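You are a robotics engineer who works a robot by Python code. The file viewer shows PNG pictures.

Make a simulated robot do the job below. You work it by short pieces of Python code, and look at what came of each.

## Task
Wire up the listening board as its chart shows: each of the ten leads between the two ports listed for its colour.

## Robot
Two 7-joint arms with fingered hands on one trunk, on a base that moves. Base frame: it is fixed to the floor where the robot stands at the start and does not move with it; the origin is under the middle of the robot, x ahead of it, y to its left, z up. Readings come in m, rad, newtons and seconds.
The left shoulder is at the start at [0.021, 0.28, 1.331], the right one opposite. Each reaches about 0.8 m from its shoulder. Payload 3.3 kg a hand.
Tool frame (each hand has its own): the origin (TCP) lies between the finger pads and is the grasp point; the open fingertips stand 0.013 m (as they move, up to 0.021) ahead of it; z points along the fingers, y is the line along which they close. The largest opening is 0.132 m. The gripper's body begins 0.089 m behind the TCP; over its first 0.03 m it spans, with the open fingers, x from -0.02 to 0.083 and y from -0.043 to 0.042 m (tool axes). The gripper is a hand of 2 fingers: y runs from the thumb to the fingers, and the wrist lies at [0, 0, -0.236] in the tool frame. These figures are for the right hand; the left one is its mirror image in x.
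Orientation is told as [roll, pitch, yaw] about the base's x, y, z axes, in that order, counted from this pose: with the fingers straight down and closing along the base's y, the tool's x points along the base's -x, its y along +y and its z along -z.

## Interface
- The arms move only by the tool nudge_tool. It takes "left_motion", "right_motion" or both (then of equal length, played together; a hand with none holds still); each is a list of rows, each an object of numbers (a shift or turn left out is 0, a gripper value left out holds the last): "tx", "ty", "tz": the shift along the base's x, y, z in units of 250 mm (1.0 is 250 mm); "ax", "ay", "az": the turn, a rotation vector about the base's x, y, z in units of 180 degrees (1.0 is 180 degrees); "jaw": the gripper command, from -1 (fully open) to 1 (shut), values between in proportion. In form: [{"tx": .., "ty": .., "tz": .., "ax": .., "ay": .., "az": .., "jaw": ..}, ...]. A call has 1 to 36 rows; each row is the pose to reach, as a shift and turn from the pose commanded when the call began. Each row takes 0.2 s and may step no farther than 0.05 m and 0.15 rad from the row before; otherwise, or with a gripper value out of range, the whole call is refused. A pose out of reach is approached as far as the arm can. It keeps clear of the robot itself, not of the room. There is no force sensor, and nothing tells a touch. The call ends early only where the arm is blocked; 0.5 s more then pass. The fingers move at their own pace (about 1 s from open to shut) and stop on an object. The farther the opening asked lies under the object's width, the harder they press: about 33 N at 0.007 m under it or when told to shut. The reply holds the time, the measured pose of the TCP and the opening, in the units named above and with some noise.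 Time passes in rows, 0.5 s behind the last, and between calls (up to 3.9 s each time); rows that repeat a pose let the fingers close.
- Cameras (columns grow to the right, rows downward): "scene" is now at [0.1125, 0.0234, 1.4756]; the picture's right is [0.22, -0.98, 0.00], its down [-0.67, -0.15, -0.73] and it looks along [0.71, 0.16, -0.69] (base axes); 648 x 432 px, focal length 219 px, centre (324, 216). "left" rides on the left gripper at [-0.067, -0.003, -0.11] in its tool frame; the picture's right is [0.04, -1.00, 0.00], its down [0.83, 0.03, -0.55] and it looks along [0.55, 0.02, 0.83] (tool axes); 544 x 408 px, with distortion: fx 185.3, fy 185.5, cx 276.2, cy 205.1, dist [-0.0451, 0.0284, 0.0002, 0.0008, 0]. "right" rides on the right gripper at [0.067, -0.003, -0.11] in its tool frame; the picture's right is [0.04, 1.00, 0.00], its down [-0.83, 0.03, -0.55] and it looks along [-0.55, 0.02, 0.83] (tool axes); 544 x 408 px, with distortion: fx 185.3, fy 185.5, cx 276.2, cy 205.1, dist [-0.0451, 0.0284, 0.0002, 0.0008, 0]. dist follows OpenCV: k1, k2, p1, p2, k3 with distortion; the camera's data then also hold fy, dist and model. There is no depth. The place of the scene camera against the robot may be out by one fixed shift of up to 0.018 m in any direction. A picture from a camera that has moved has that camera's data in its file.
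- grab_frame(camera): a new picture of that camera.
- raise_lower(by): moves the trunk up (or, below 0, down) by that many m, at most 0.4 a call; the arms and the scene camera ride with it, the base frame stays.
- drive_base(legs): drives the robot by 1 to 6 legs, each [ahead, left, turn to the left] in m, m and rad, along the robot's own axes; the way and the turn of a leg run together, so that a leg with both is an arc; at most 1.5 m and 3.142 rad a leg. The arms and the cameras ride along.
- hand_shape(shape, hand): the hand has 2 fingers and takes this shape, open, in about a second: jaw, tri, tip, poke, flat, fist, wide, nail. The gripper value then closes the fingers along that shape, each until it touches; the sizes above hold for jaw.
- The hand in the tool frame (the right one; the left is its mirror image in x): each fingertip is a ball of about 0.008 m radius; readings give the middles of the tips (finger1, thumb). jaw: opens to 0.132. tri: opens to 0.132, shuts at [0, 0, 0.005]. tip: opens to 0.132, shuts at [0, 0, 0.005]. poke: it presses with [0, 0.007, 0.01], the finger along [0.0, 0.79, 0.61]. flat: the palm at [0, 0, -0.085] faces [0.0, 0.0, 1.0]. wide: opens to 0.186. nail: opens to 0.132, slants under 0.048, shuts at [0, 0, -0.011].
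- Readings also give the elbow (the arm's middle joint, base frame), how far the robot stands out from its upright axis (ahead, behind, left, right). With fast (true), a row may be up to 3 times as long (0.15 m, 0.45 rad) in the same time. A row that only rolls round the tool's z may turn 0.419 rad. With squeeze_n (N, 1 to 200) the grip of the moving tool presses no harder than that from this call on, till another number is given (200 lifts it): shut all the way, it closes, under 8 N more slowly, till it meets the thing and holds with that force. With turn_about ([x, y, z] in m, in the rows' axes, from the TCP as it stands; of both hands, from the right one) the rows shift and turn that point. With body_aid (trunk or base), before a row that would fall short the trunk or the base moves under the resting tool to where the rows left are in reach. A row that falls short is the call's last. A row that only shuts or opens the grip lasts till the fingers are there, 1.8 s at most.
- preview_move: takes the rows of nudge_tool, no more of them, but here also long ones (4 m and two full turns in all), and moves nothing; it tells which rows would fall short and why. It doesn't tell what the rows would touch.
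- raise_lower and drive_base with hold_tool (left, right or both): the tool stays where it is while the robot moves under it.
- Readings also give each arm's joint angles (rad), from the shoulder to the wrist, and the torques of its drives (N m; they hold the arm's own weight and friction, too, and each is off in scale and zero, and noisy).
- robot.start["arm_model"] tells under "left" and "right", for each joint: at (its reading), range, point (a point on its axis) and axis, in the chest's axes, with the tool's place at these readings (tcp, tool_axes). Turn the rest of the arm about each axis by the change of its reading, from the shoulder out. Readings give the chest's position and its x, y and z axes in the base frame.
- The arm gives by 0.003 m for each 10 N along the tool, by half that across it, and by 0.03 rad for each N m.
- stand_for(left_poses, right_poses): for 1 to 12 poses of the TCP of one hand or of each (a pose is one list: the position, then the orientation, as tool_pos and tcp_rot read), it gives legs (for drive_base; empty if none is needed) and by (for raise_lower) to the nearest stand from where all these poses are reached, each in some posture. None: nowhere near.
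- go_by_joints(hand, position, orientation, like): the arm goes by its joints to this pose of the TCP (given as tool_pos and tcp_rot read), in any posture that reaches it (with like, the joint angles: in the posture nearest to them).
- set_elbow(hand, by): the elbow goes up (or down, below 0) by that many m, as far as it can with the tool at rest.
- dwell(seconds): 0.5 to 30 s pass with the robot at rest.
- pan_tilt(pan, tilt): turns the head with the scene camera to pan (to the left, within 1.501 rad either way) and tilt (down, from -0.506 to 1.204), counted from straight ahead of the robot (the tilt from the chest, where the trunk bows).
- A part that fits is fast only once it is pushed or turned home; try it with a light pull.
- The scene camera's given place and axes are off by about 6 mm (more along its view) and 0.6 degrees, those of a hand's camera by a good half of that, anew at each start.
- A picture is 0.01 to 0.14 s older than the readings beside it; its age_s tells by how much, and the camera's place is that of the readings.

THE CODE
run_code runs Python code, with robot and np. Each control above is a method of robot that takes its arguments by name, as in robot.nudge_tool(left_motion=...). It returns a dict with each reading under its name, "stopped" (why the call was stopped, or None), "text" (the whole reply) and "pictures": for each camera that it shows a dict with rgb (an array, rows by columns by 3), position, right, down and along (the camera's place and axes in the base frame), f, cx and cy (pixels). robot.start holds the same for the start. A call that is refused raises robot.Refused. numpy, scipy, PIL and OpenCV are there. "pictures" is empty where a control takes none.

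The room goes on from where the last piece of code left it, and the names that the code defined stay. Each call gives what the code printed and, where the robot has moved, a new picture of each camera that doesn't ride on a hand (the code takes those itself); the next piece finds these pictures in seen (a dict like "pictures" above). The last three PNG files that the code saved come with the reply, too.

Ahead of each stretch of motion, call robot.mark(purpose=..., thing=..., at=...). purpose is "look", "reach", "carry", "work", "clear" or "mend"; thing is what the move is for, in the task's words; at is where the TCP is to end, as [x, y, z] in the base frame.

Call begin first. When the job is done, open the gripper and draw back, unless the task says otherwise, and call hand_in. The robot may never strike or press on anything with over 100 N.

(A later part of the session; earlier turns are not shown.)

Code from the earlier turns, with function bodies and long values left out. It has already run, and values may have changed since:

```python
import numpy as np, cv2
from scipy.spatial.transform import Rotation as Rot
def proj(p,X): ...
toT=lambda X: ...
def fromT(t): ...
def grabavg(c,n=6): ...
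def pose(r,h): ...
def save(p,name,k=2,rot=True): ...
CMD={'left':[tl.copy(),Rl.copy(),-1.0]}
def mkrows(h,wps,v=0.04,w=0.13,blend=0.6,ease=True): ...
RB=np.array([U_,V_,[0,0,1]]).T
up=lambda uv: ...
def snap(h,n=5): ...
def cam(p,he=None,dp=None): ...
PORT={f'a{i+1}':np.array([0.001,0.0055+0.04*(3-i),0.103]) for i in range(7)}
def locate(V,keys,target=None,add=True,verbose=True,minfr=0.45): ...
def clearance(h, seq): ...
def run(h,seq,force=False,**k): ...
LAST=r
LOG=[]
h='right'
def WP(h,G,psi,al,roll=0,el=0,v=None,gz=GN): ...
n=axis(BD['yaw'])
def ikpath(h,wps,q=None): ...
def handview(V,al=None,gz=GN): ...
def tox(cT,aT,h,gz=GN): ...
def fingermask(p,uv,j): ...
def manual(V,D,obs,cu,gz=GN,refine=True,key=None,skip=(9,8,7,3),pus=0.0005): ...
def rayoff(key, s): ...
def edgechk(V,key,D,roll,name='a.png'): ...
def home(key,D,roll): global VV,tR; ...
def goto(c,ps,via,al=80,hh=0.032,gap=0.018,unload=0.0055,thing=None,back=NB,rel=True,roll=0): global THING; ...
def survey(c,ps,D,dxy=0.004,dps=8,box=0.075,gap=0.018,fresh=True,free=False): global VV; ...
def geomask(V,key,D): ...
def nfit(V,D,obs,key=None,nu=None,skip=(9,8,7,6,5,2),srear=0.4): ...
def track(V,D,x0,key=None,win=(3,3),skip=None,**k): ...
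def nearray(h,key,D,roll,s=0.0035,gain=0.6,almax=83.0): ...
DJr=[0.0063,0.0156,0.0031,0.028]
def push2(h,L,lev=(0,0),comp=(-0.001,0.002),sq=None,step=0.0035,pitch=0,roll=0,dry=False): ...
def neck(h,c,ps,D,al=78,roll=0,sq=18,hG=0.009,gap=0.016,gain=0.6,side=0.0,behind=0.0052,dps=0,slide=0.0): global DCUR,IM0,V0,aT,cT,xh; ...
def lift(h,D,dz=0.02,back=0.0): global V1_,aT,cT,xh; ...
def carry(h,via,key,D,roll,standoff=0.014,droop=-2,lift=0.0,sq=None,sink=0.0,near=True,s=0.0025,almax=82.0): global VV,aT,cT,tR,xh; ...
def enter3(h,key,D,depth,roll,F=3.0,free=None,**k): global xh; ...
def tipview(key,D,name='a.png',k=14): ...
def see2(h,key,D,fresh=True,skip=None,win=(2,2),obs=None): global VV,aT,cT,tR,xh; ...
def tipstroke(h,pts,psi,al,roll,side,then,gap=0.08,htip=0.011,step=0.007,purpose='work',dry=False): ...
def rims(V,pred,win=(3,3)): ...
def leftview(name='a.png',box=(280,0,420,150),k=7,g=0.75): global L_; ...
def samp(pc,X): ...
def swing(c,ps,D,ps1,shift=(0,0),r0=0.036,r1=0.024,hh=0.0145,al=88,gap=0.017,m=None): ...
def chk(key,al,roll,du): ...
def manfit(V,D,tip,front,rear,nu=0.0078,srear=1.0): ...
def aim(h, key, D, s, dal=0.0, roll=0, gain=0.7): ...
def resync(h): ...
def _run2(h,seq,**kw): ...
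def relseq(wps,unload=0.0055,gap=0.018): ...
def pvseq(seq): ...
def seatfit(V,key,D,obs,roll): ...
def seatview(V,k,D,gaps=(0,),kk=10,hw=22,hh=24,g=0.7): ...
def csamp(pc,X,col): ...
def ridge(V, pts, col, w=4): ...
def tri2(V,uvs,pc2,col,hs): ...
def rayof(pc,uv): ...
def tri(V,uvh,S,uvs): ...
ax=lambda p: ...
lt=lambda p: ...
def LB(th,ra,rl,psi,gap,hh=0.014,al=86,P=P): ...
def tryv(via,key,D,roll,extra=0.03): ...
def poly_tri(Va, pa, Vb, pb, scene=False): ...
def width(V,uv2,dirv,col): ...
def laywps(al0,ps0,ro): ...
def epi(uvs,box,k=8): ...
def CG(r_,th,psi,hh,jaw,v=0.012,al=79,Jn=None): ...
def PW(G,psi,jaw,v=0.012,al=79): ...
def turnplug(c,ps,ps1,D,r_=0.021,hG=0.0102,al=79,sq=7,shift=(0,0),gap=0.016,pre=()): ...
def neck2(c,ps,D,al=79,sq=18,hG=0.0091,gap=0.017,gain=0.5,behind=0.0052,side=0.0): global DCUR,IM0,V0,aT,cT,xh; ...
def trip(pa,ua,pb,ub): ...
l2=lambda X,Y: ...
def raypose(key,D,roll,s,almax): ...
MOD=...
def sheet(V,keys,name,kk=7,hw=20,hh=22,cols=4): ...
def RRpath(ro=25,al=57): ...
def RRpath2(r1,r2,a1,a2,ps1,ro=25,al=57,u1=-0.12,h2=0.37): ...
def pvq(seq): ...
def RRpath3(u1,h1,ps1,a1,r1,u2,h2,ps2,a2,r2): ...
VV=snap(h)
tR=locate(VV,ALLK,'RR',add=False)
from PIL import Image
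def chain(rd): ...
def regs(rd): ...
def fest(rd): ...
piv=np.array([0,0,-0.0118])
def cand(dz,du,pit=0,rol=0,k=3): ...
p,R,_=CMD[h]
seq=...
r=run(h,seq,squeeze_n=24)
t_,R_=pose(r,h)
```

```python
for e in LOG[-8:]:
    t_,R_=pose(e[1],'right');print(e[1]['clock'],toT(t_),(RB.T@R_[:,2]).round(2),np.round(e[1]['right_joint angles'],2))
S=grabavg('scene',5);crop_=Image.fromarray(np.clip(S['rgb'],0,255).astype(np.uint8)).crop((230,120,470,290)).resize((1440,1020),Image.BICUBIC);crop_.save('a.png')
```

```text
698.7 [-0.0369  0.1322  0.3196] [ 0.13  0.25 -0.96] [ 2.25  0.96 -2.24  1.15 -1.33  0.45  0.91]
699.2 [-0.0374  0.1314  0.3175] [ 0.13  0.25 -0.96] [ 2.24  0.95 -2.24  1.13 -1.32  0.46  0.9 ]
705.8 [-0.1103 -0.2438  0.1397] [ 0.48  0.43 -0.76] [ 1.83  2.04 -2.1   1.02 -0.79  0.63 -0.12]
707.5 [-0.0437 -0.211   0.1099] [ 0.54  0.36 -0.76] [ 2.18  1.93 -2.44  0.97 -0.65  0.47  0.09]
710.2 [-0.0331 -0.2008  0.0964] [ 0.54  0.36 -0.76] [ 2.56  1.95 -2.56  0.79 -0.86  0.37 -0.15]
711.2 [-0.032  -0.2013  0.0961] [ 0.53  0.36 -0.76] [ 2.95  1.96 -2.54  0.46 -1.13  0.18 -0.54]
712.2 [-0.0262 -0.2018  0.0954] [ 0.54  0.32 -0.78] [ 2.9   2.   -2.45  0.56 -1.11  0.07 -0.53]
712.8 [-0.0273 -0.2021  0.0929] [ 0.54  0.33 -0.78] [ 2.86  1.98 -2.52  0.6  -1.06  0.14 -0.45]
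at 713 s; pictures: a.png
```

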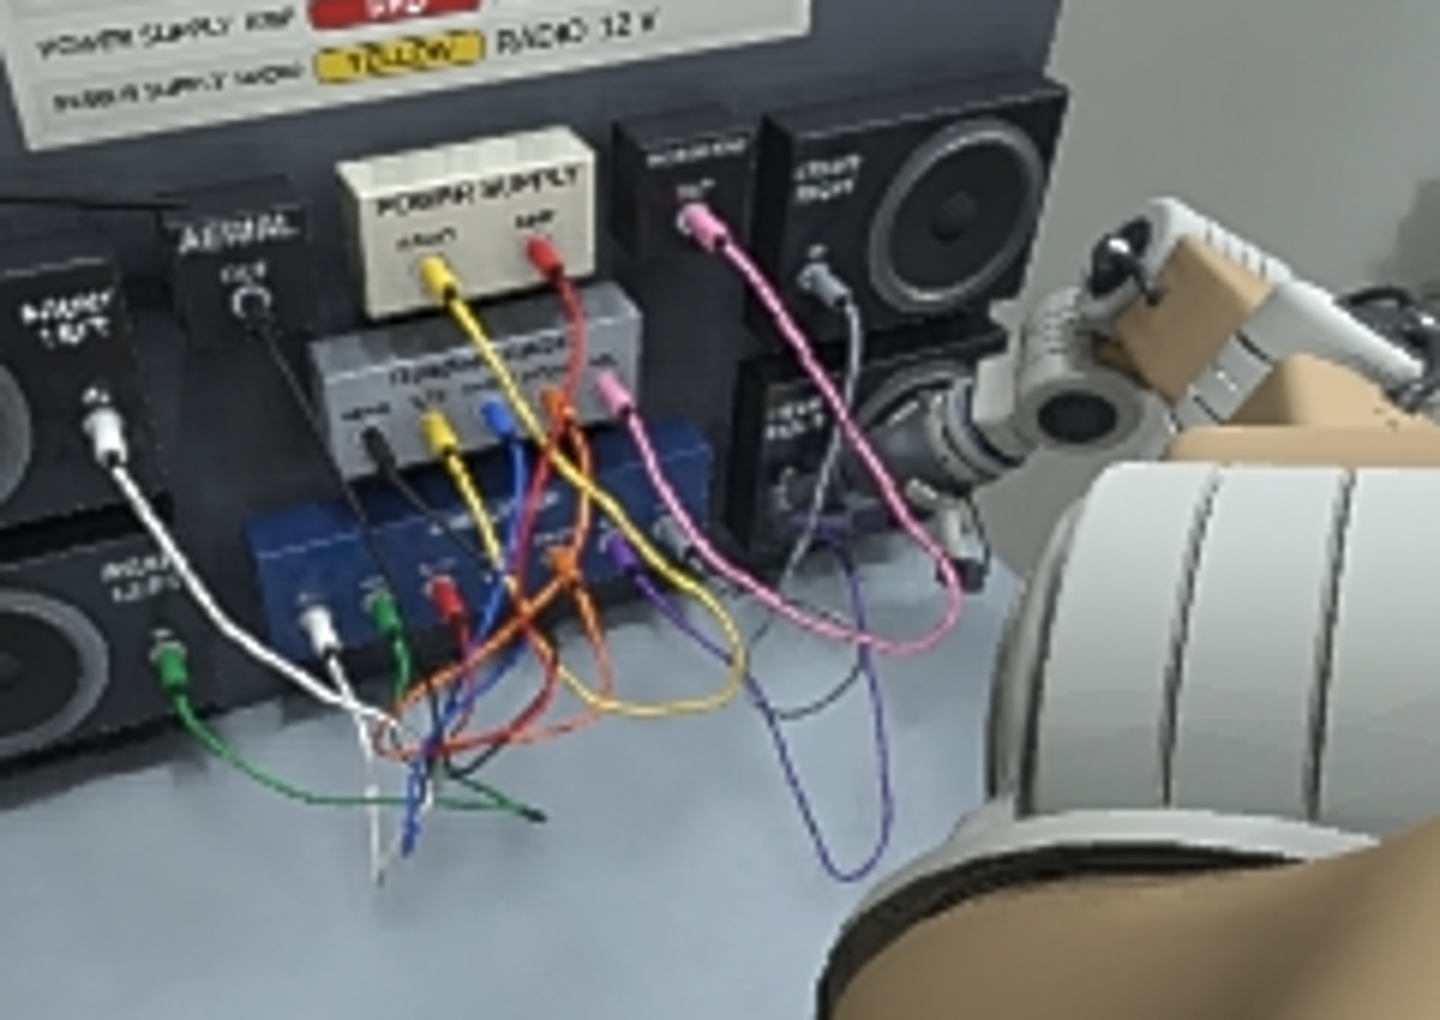

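```python
def fake(p,R):
    V=dict(VV);V['tool']=(p,R);V['dp']=np.zeros(6);return cam(V)
def hidden(uv):
    x,y=uv
    if not(25<x<519 and 20<y<388):return True
    if y<90 and 45<x<505:return True
    if y<228 and (112<x<228 or 322<x<432):return True
    if 178<y<228 and 112<x<432:return True
    return False
C_=[]
for u in(-0.11,-0.14,-0.17):
  for v_ in(-0.28,-0.31):
    for hh in(0.24,0.28,0.32,0.36):
      for ps in(0,15,30,45):
        for al in(60,70,80):
          for ro in(10,25):
            w=WP(h,(u,v_,hh),ps,al,roll=ro);pc=fake(w[0],w[1]);sc_=[]
            for k in('FR','RR'):
                P=fromT(PORT[k]);a=up(proj(pc,P));b=up(proj(pc,P-0.001*n));c=up(proj(pc,P-0.035*n))
                sc_.append(0 if hidden(a) or hidden(c) else np.linalg.norm(b-a))
            if min(sc_)>0.3:C_.append((sc_[0]+0.5*sc_[1],sc_,(u,v_,hh,ps,al,ro)))
C_.sort(key=lambda x:-x[0]);print(len(C_))
W1_=WP(h,(-0.11,-0.255,0.155),5,58,roll=24)
cnt=0
for s_,sc_,(u,v_,hh,ps,al,ro) in C_[:60]:
    seq=relseq([W1_,WP(h,(u,v_,hh),ps,al,roll=ro)],unload=0.006,gap=0.017);ok,nn,t=pvq(seq);cl=clearance(h,seq)
    if ok:print(np.round(sc_,2),(u,v_,hh,ps,al,ro),nn,np.round(cl,3));cnt+=1
    if cnt>14:break
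```

```text
63
[0.58 0.49] (-0.11, -0.28, 0.28, 45, 70, 10) 15 [-0.139  0.124 -0.148]
[0.55 0.5 ] (-0.11, -0.28, 0.24, 45, 60, 10) 14 [-0.152  0.124 -0.148]
[0.53 0.5 ] (-0.11, -0.28, 0.28, 45, 60, 10) 14 [-0.152  0.124 -0.148]
[0.54 0.45] (-0.11, -0.31, 0.32, 45, 70, 10) 15 [-0.139  0.124 -0.148]
[0.52 0.47] (-0.11, -0.31, 0.28, 45, 60, 10) 14 [-0.152  0.124 -0.148]
[0.51 0.45] (-0.11, -0.31, 0.28, 30, 70, 10) 13 [-0.152  0.124 -0.148]
[0.5  0.46] (-0.11, -0.28, 0.28, 30, 70, 10) 13 [-0.152  0.124 -0.148]
[0.49 0.48] (-0.11, -0.28, 0.24, 30, 60, 25) 12 [-0.152  0.124 -0.148]
[0.5  0.44] (-0.11, -0.28, 0.32, 15, 80, 10) 13 [-0.138  0.124 -0.148]
[0.48 0.48] (-0.11, -0.28, 0.28, 30, 60, 25) 12 [-0.152  0.124 -0.148]
[0.5  0.43] (-0.14, -0.28, 0.32, 45, 70, 10) 15 [-0.152  0.124 -0.148]
[0.45 0.5 ] (-0.11, -0.31, 0.36, 0, 60, 10) 14 [-0.152  0.124 -0.148]
[0.47 0.45] (-0.14, -0.28, 0.24, 45, 60, 10) 14 [-0.152  0.124 -0.148]
[0.47 0.46] (-0.11, -0.31, 0.28, 30, 60, 10) 13 [-0.152  0.124 -0.148]
[0.46 0.46] (-0.11, -0.28, 0.28, 15, 70, 25) 12 [-0.152  0.124 -0.148]
at 713 s; pictures: scene
```

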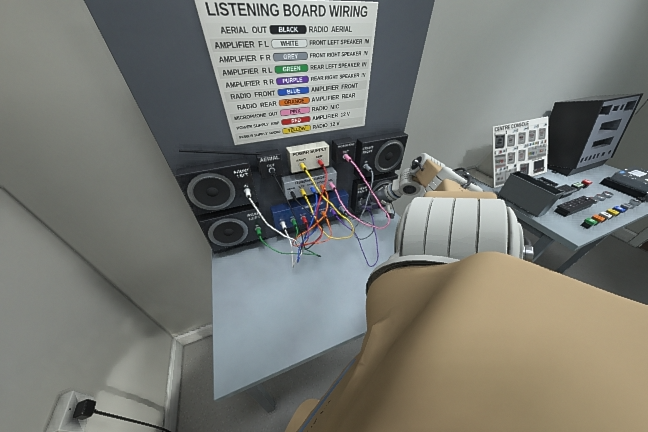

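```python
W2_=WP(h,(-0.115,-0.285,0.28),45,70,roll=10)
seq=relseq([W1_,W2_],unload=0.006,gap=0.017)
if pvseq(seq):
    robot.mark(purpose='clear',thing='purple lead',at=W2_[0].tolist())
    r=run(h,seq);print(r['stopped'])
VE=snap(h,8);locate(VE,list(PORT.keys()),'FR',add=False);save(VE,'b.png',k=3)
rows=[]
for k in('FR','RR'):
    locate(VE,list(PORT.keys()),k,add=False,verbose=False)
    rows.append(np.hstack(seatview(VE,k,MOD[k],gaps=(0,0.0045),kk=11,hw=21,hh=21,g=0.8)))
Image.fromarray(np.vstack(rows)).save('a.png')
```

```text
15 every row is in reach
t=717.0 rows=15 T=[-0.1133 -0.2803  0.268 ] err(mm)=[ 0.3  0.8 -1.8] rot=[0.002 0.006 0.007] gap=0.0179 q=[0.031, 1.874, -1.117, 0.639, -0.499, 1.396, -0.367]
None
  a6 fr=0.88 d=[-2.55 -0.67];  a7 fr=0.72 d=[-0.39 -0.74];  RR fr=0.68 d=[ 0.72 -1.08];  FR fr=0.53 d=[ 0.48 -0.87];  r5 fr=0.68 d=[2.32 1.78];
at 717 s; pictures: scene, b.png, a.png
```

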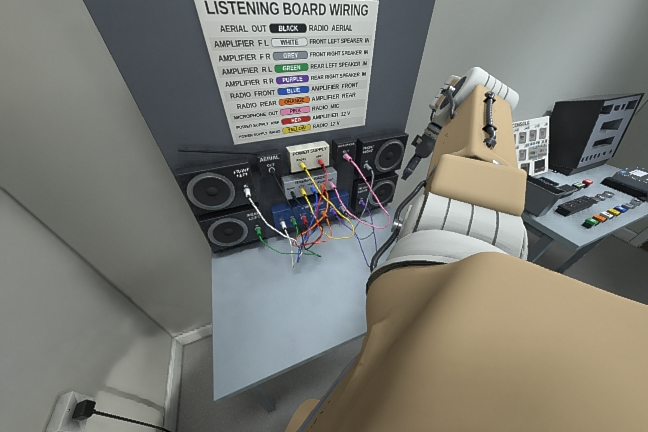

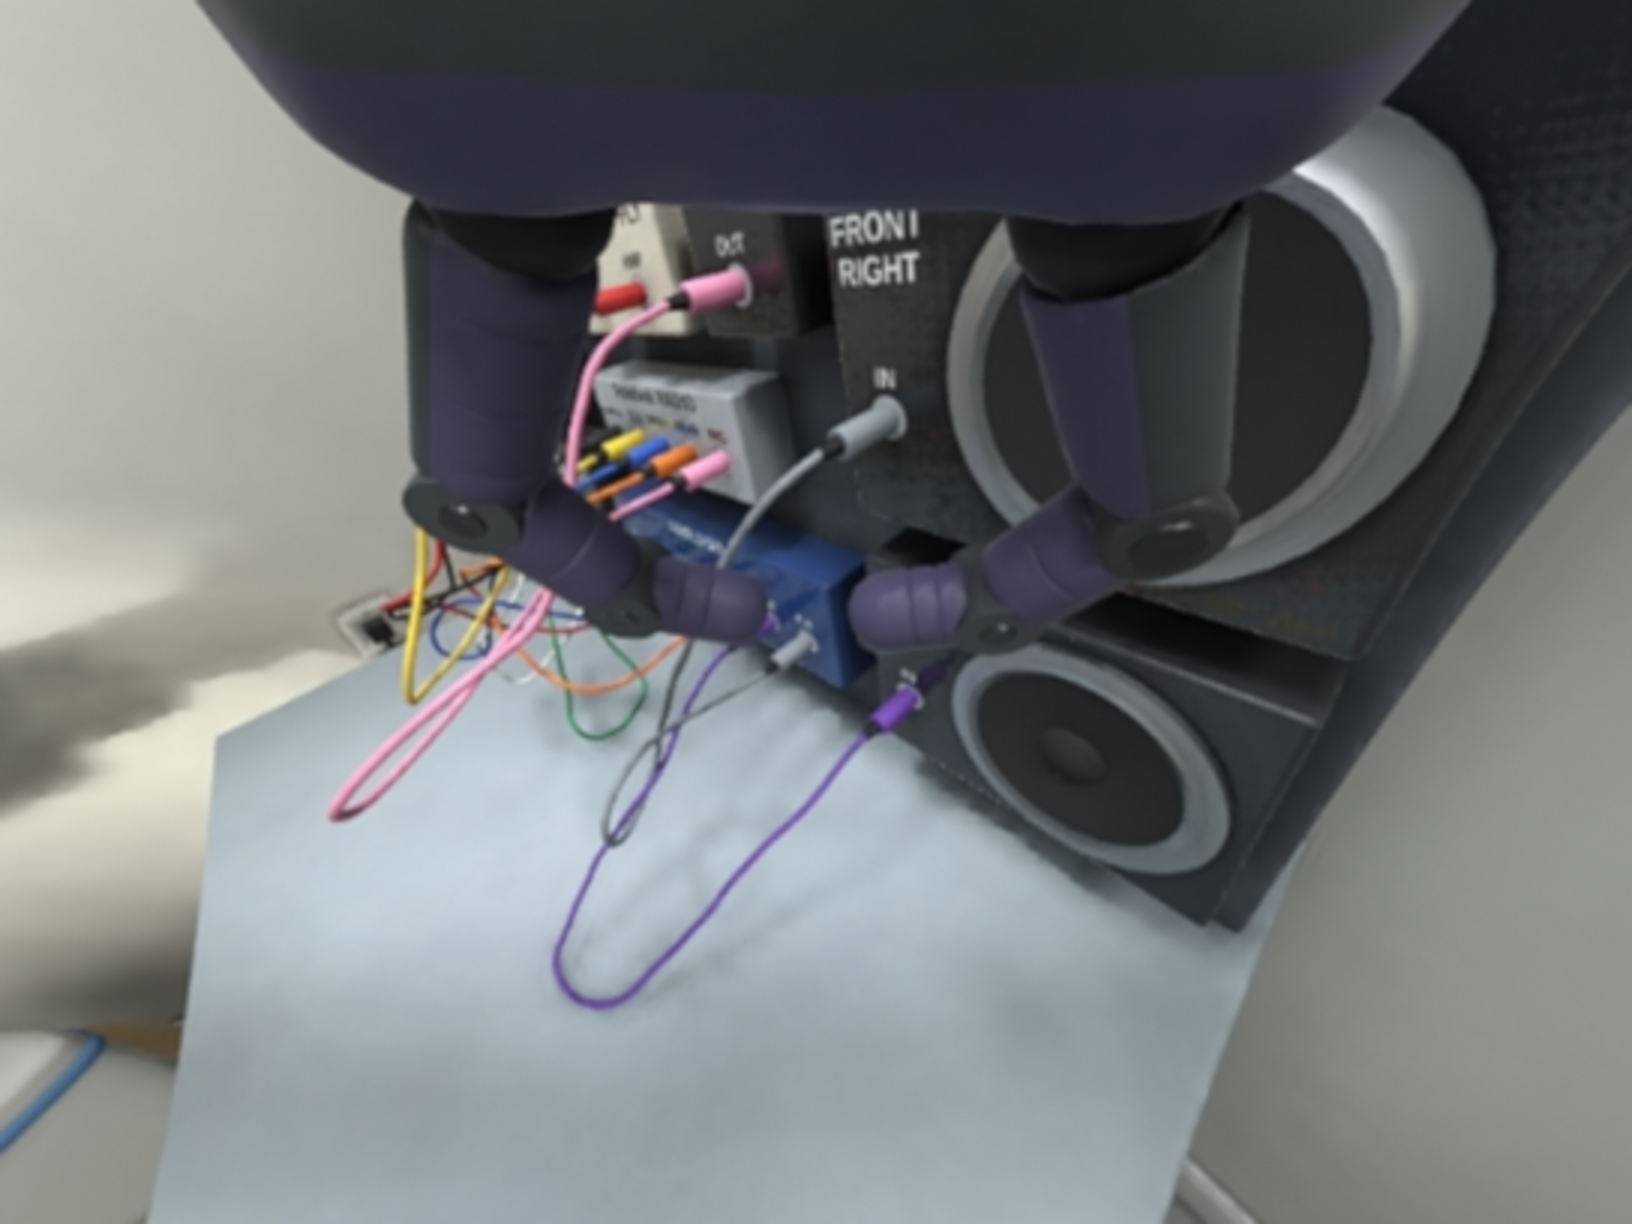

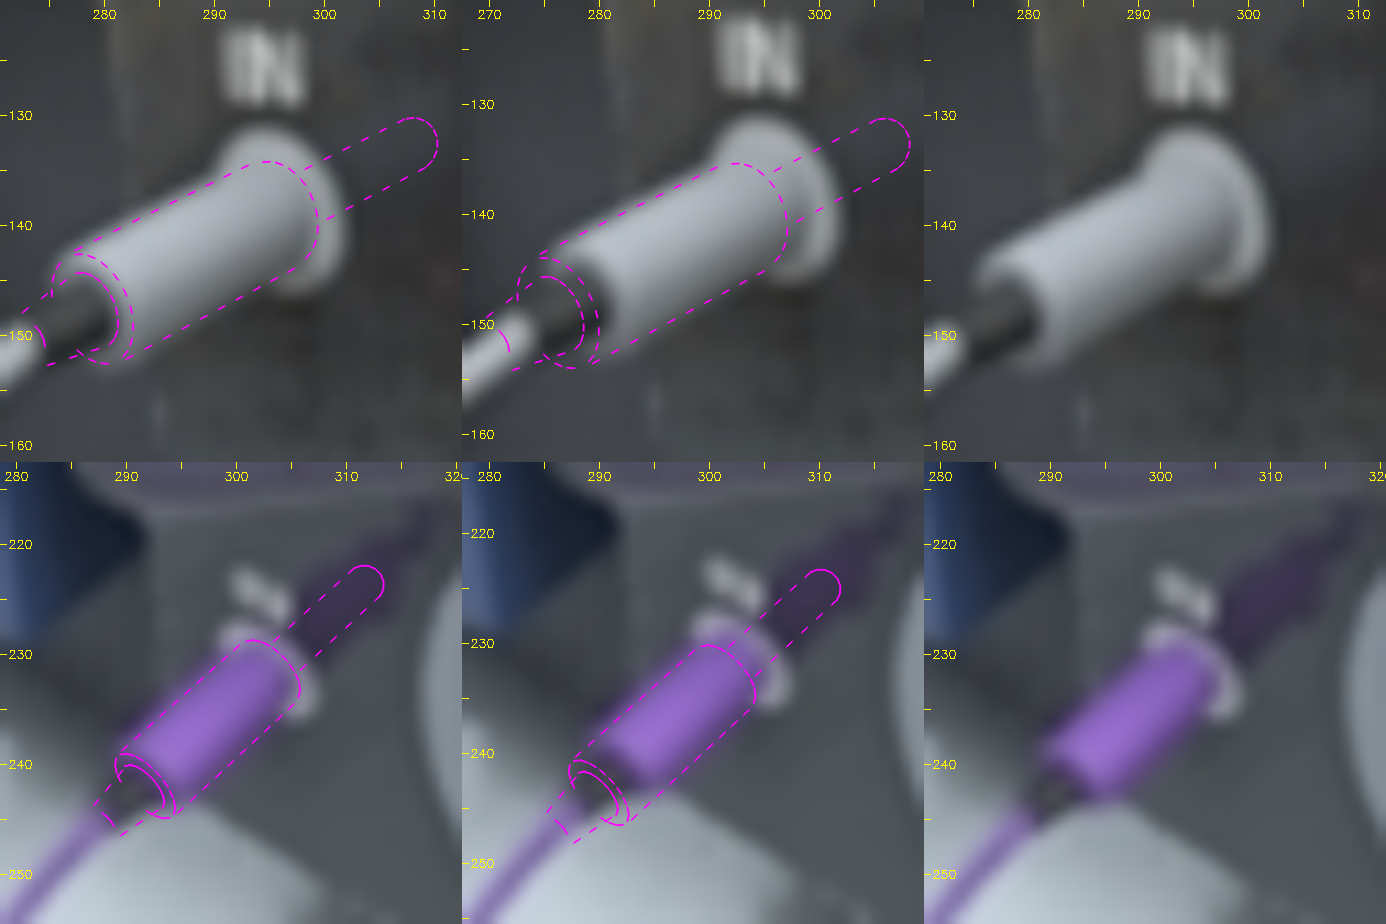

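```python
locate(VE,['a7','RR','FR','mic'],None,add=False)
sheet(VE,['mic','psA','r5','r4','r3','r2','a7','a6'],'a.png',kk=8,hw=15,hh=15,cols=3)
S=grabavg('scene',12)
Image.fromarray(np.clip(255*(np.clip(S['rgb'],0,255)/255)**0.7,0,255).astype(np.uint8)).crop((235,135,405,280)).resize((1530,1305),Image.LANCZOS).save('b.png')
L=[]
for k,v in list(globals().items()):
    if isinstance(v,dict) and 'rgb' in v and 'hand' in v:
        try:
            pc=cam(v);P=fromT(PORT['aer']);uv=proj(pc,P);d=P-np.array(pc['position']);
            if 5<uv[0]<539 and 5<uv[1]<403 and d@np.array(pc['along'])>0 and np.linalg.norm(d)<0.3:
                L.append((k,float(np.round(np.linalg.norm(d),3)),float(np.round(np.degrees(np.arccos(d@n/np.linalg.norm(d))))),uv.round()))
        except Exception as e: pass
print(L)
```

```text
a7 fr=0.72 d=[-0.39 -0.74];  RR fr=0.68 d=[ 0.72 -1.08];  FR fr=0.53 d=[ 0.48 -0.87];
[('Vc', 0.204, 53.0, array([506., 317.])), ('V37', 0.186, 27.0, array([172., 299.])), ('V38', 0.245, 12.0, array([317., 252.])), ('Vprev', 0.151, 40.0, array([271., 234.])), ('V_i', 0.15, 40.0, array([271., 234.])), ('V1_', 0.261, 18.0, array([252., 313.])), ('VFL', 0.182, 26.0, array([376., 356.])), ('pcH', 0.204, 52.0, array([500., 318.]))]
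at 717 s; pictures: a.png, b.png
```

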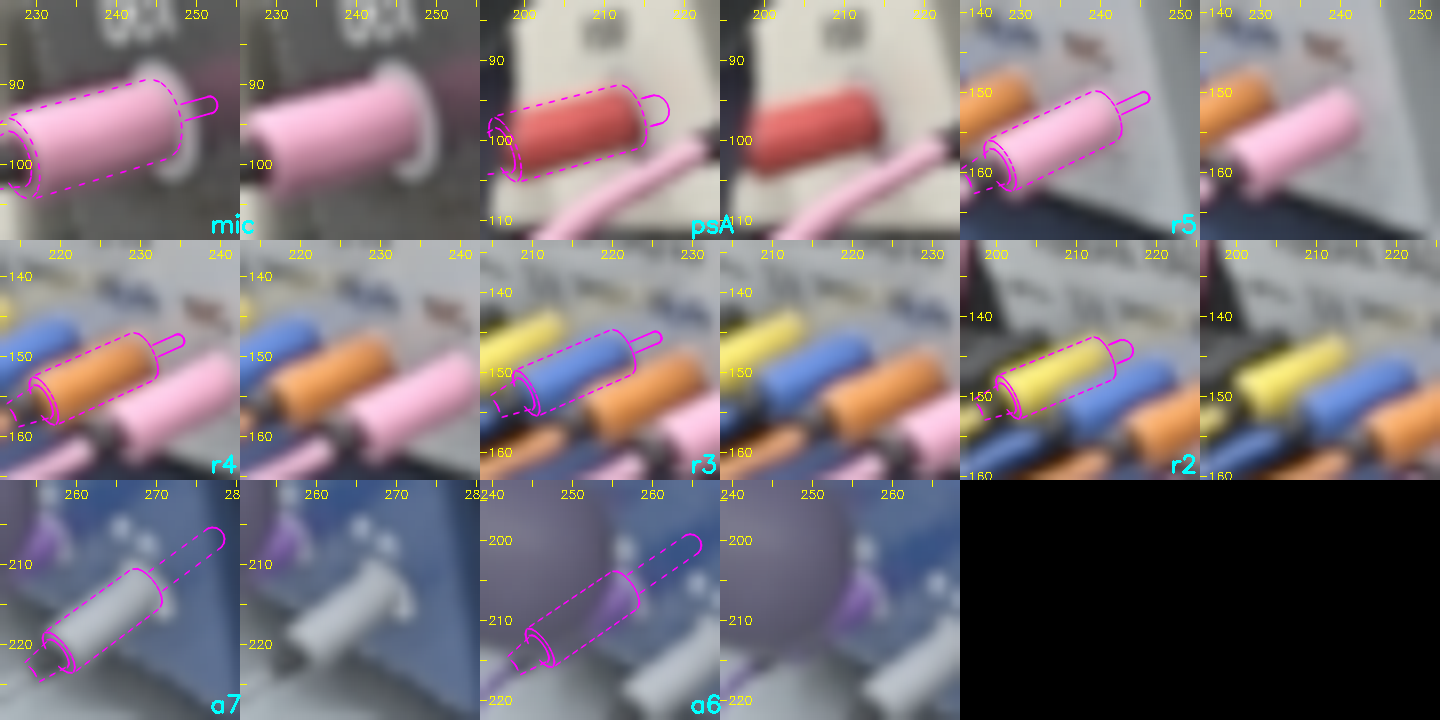

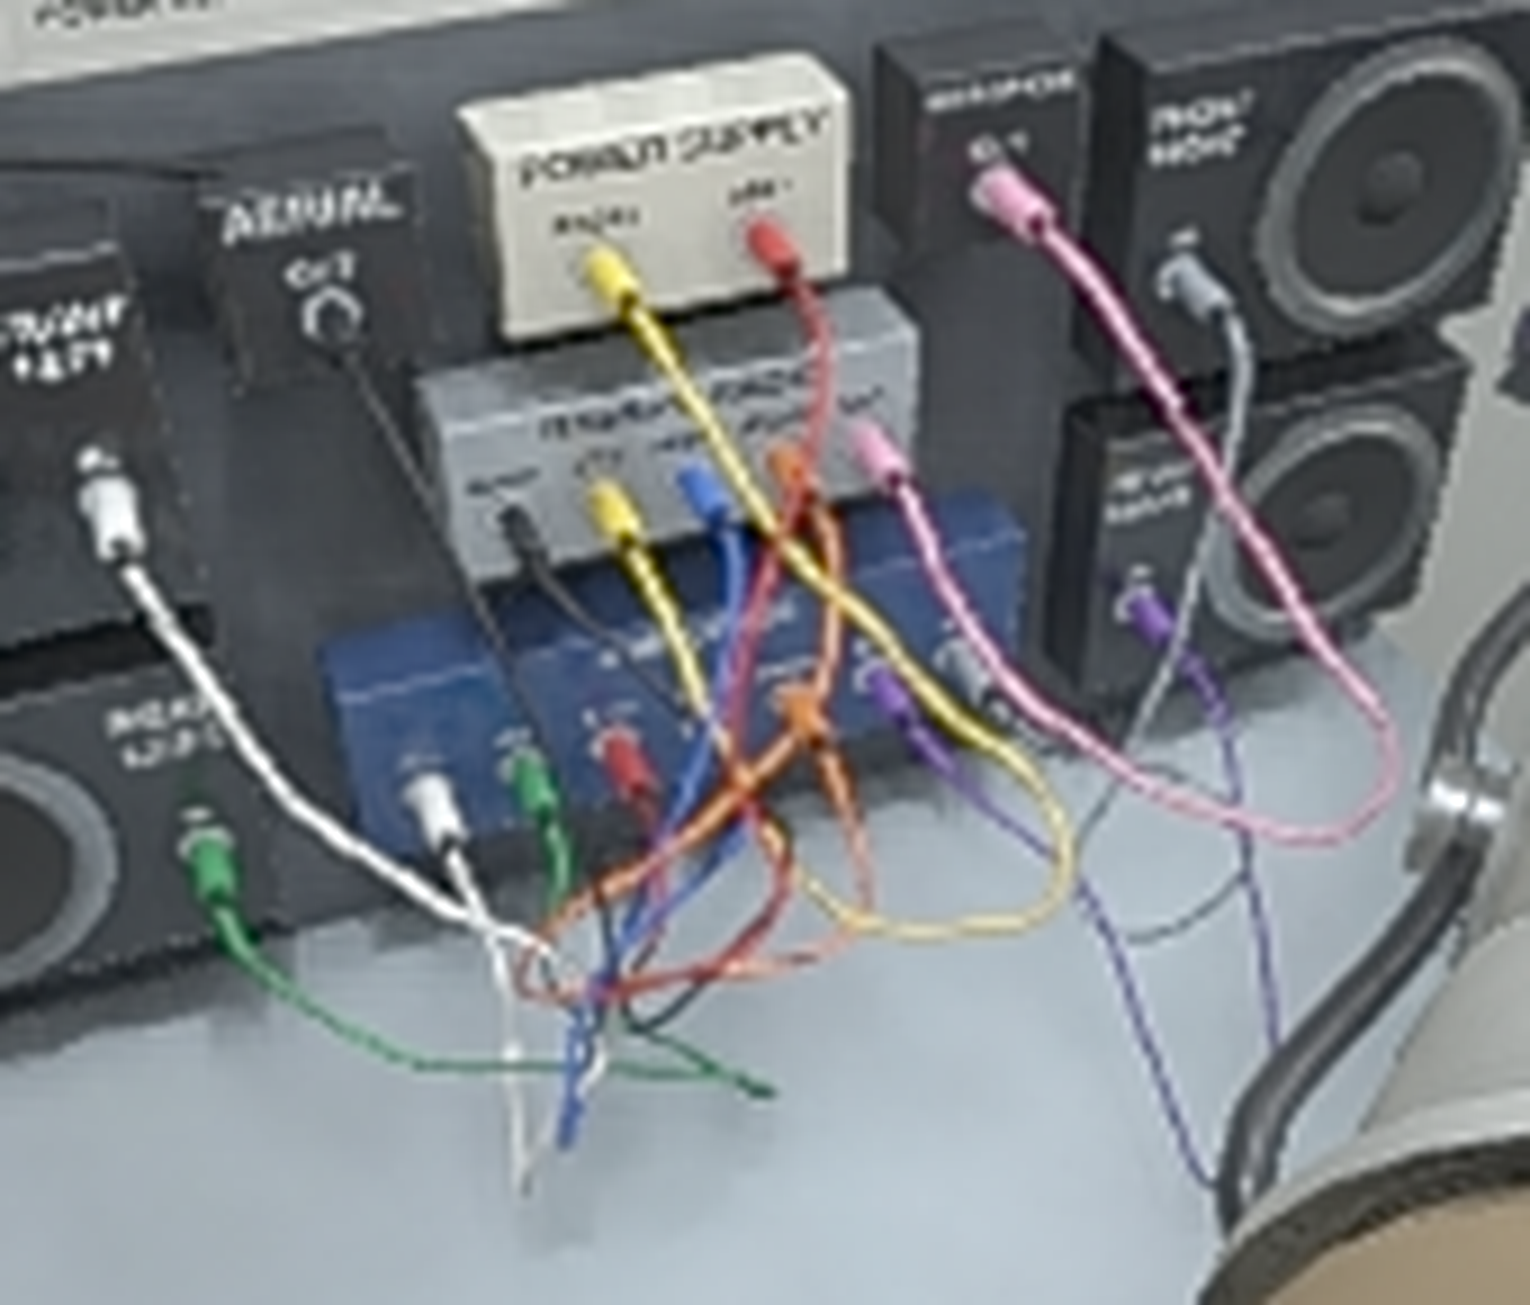

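```python
rows=[]
for nm in['Vprev','V_i']:
    Vx=globals()[nm];print(nm,toT(Vx['tool'][0]),toT(Vx['cmd'][0]))
    rows.append(np.hstack(seatview(Vx,'aer',MOD['aer'],gaps=(0,0.0045),kk=9,hw=22,hh=26,g=0.6)))
Image.fromarray(np.vstack(rows)).save('a.png')
for G_,ps,al,ro in [((-0.28,-0.34,0.33),35,75,10),((-0.26,-0.34,0.34),40,70,10),((-0.30,-0.33,0.34),30,80,10)]:
    w=WP(h,G_,ps,al,roll=ro);seq=mkrows(h,[(w[0],w[1],-1.0)],v=0.04);print(G_,pvq(seq));ikpath(h,[w])
print(LAST['right_elbow'],toT(np.array(LAST['right_elbow'])),LAST['left_tool_pos'],toT(np.array(LAST['left_tool_pos'])))
```

```text
Vprev [-0.0368  0.1325  0.3194] [-0.0304  0.1307  0.3213]
V_i [-0.0369  0.1312  0.3182] [-0.0279  0.1305  0.3207]
(-0.28, -0.34, 0.33) (True, 7, 'every row is in reach')
[-0.279 -0.337  0.32 ] [ 0.61  2.34 -1.58  1.18 -0.87  1.17 -0.65] margin 0.23 elbow [-0.45 -0.22  0.64]
(-0.26, -0.34, 0.34) (True, 6, 'every row is in reach')
[-0.258 -0.336  0.33 ] [ 0.58  2.28 -1.59  1.05 -0.82  1.31 -0.72] margin 0.29 elbow [-0.44 -0.22  0.63]
(-0.3, -0.33, 0.34) (True, 7, 'every row is in reach')
[-0.299 -0.327  0.329] [ 0.6   2.42 -1.51  1.31 -0.98  1.07 -0.6 ] margin 0.15 elbow [-0.47 -0.21  0.65]
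[0.5574, 0.0382, 1.286] [-0.3336 -0.1869  0.547 ] [0.5269, 0.7375, 0.9376] [-0.5425  0.4812  0.1986]
at 717 s; pictures: scene, a.png
```

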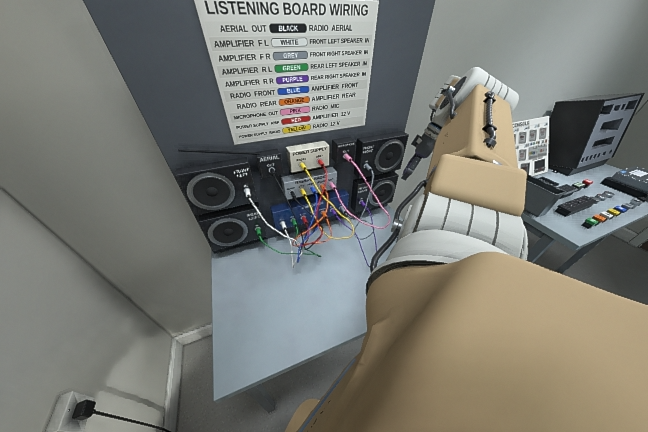

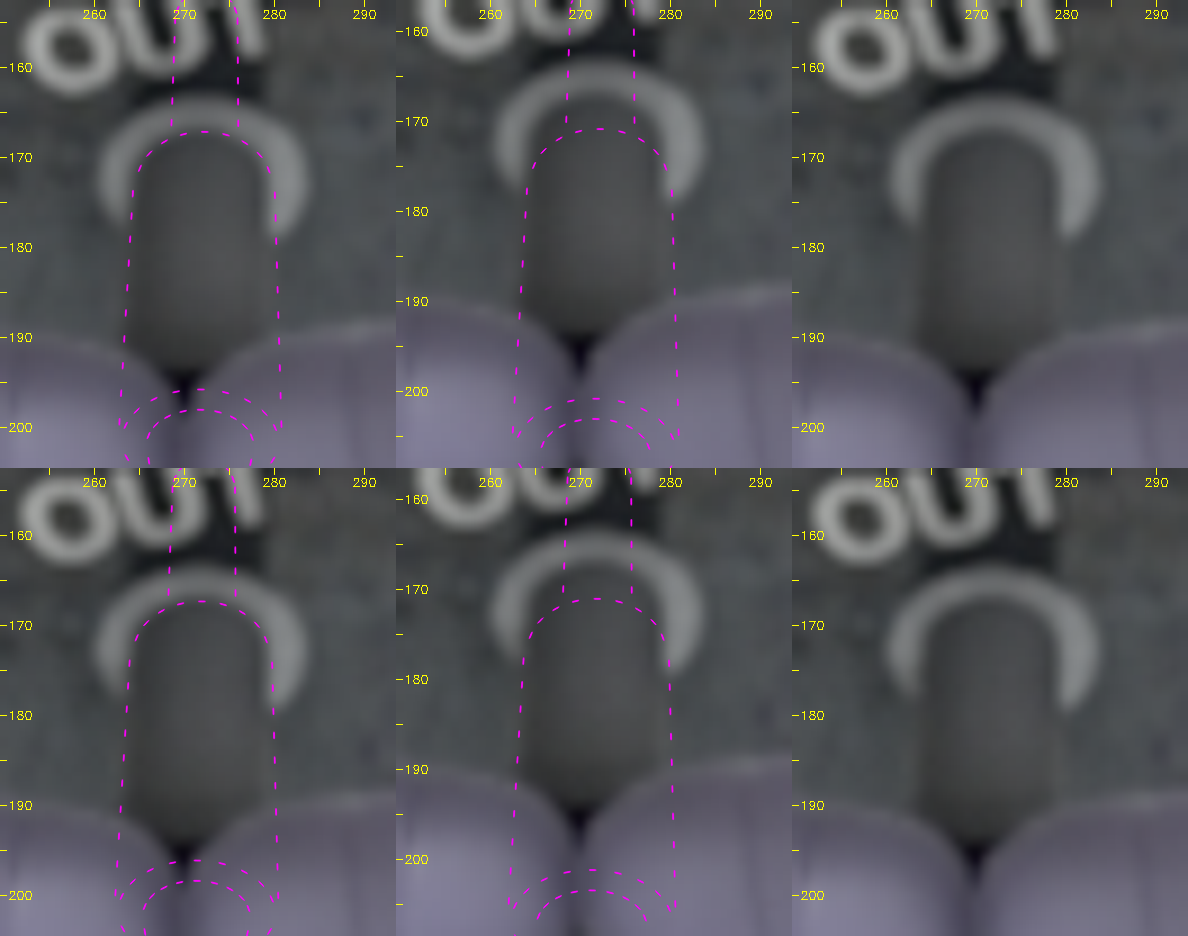

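```python
w=WP(h,(-0.28,-0.34,0.33),35,75,roll=10);wm=WP(h,(-0.17,-0.305,0.30),42,72,roll=10)
seq=mkrows(h,[wm,(w[0],w[1],-1.0)],v=0.04)
if pvseq(seq):
    robot.mark(purpose='clear',thing='listening board',at=w[0].tolist())
    r=run(h,seq);print(r['stopped'],r['right_finger_gap'],r['left_finger_gap'])
VZ=snap(h,8);save(VZ,'b.png',k=3)
S2=grabavg('scene',12)
Image.fromarray(np.clip(S2['rgb'],0,255).astype(np.uint8)).crop((165,0,425,290)).resize((1300,1450),Image.LANCZOS).save('a.png')
```

```text
8 every row is in reach
t=719.1 rows=8 T=[-0.2796 -0.3371  0.3192] err(mm)=[-0.9 -0.2 -0.3] rot=[0.002 0.001 0.003] gap=0.1254 q=[0.604, 2.327, -1.59, 1.159, -0.869, 1.185, -0.668]
None 0.1254 0.02
at 719 s; pictures: scene, b.png, a.png
```

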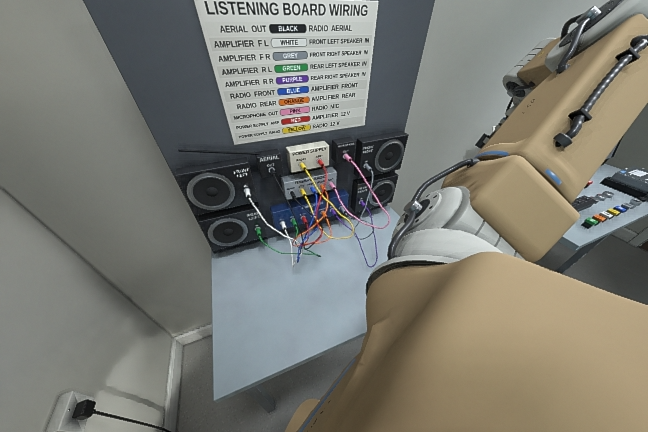

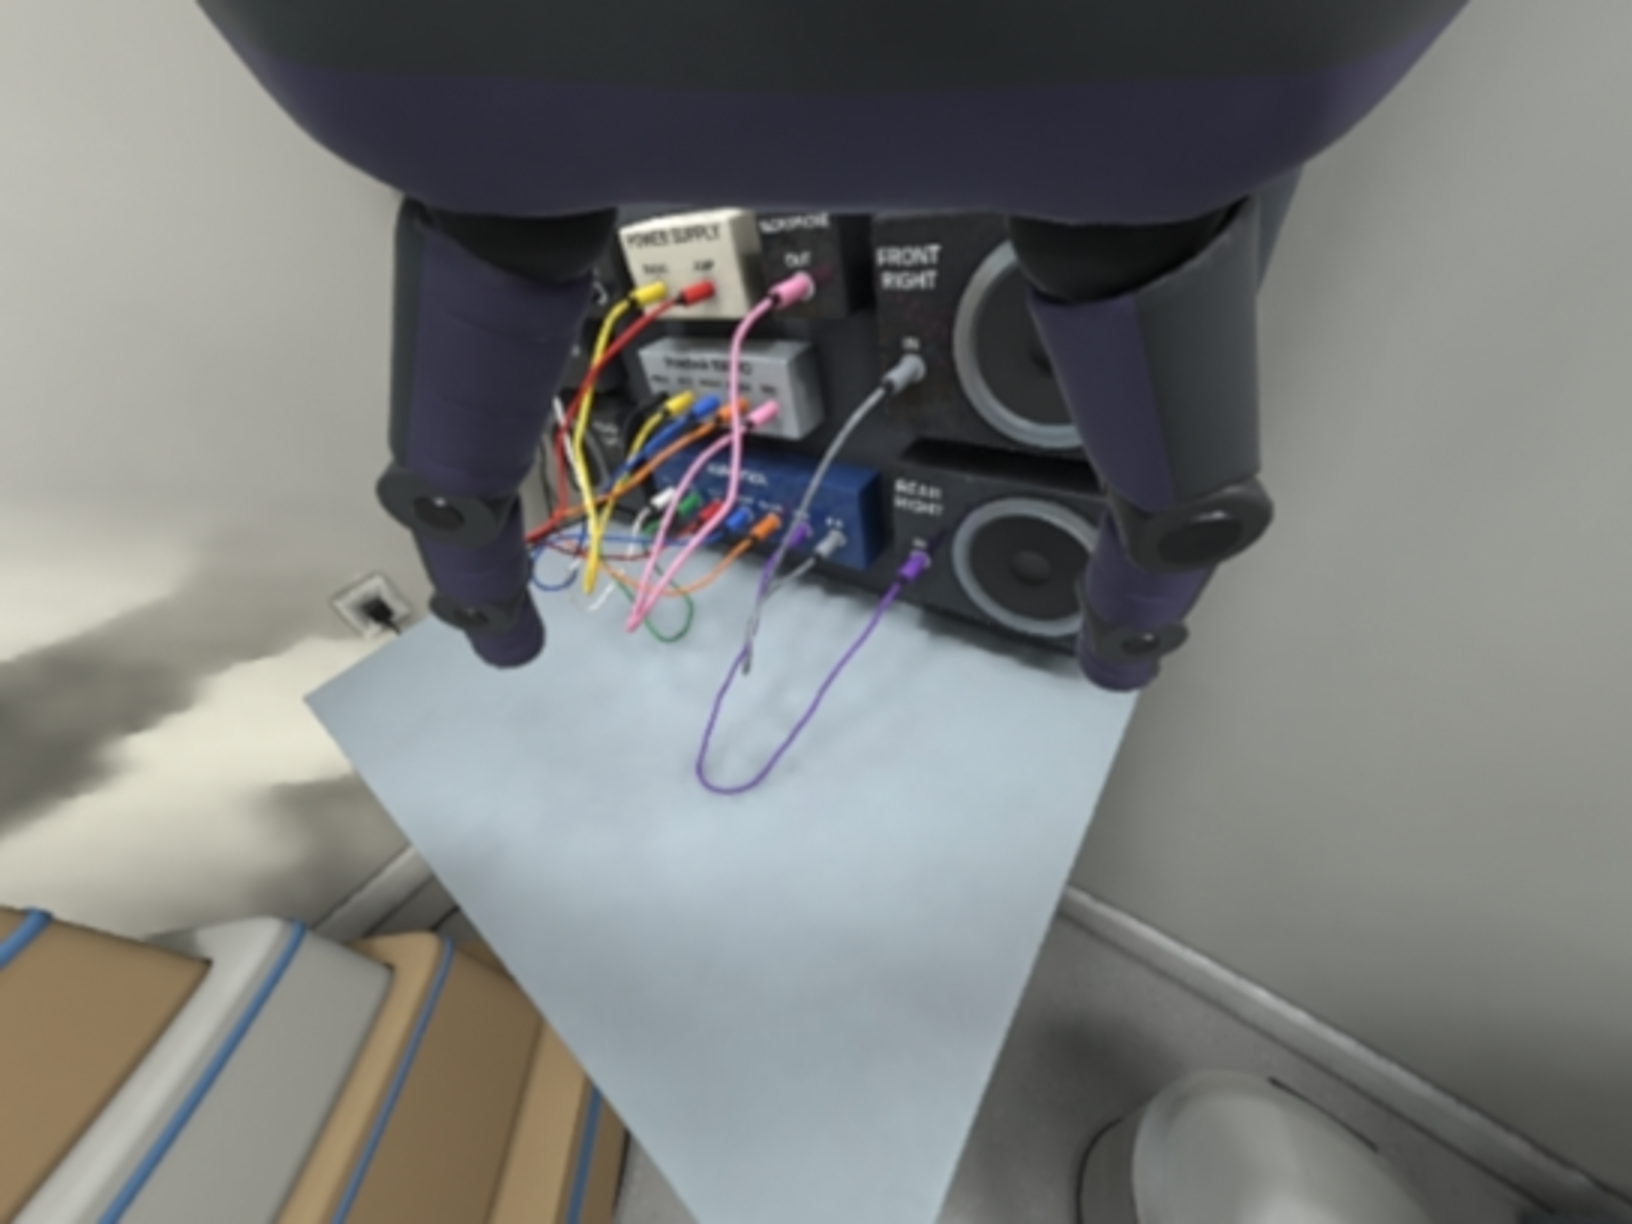

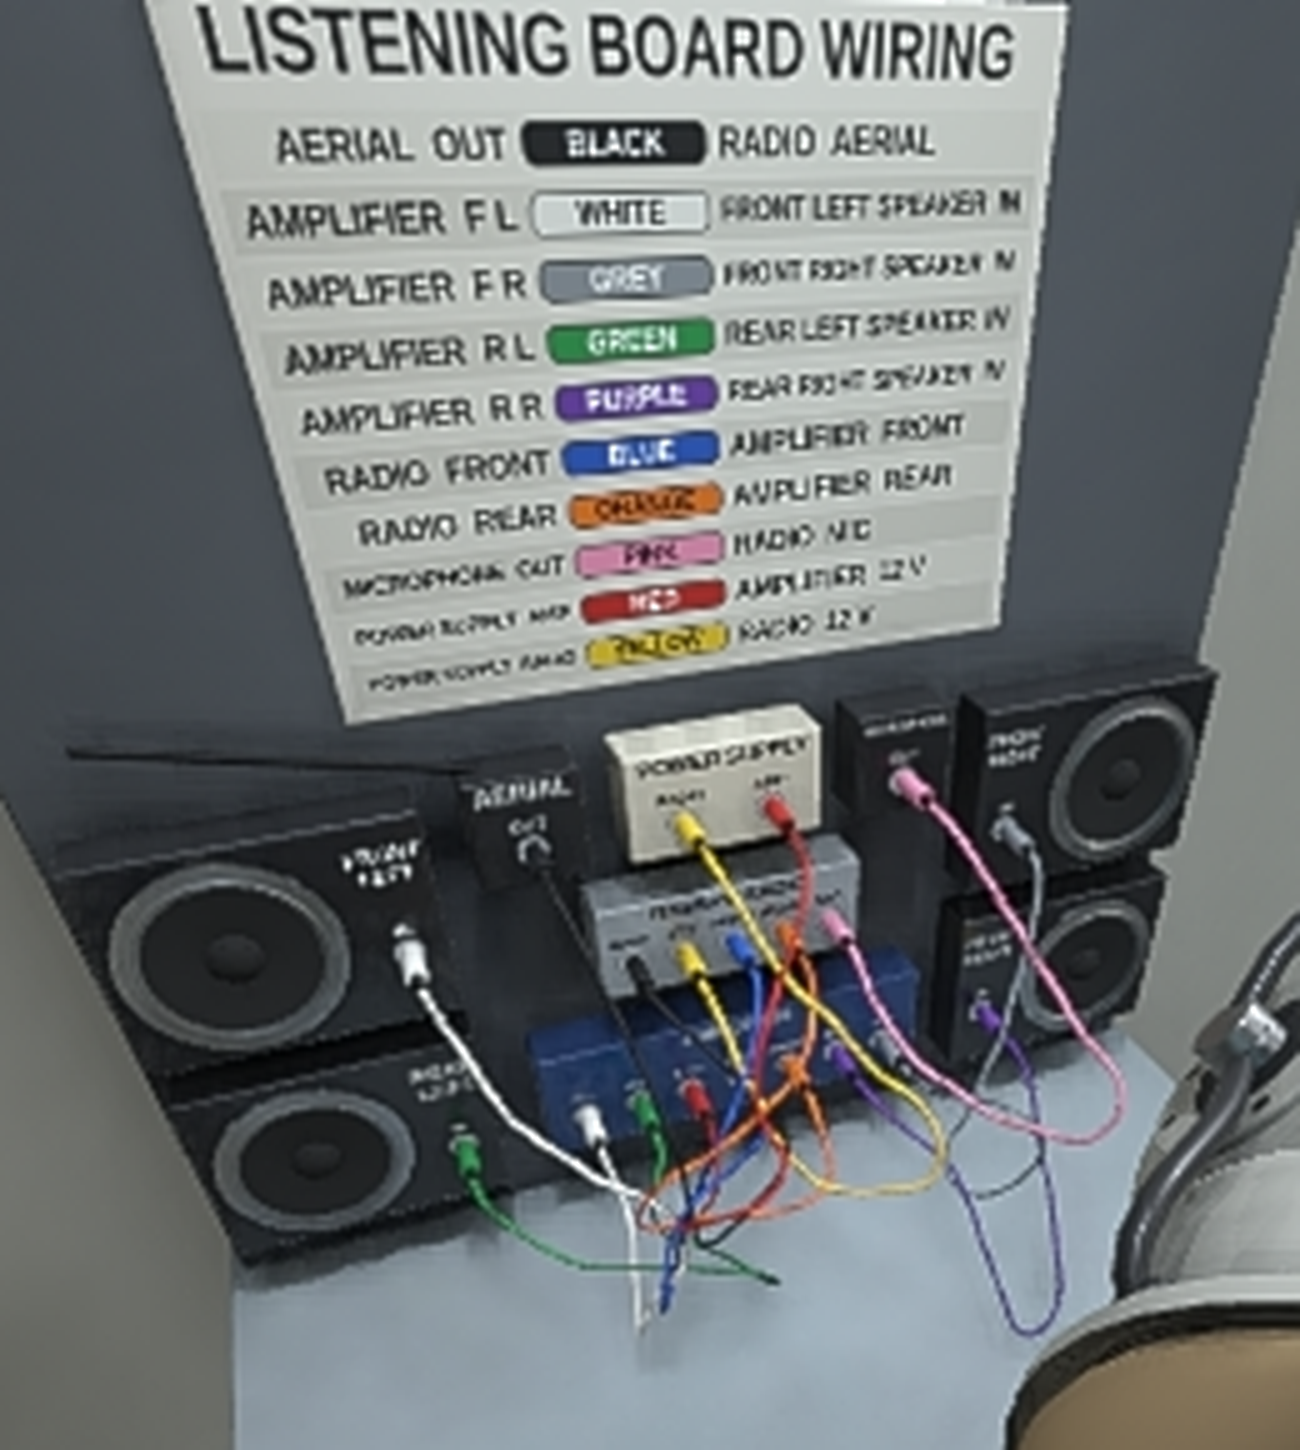

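Request:
hand_in()

```text
Handed in.
```

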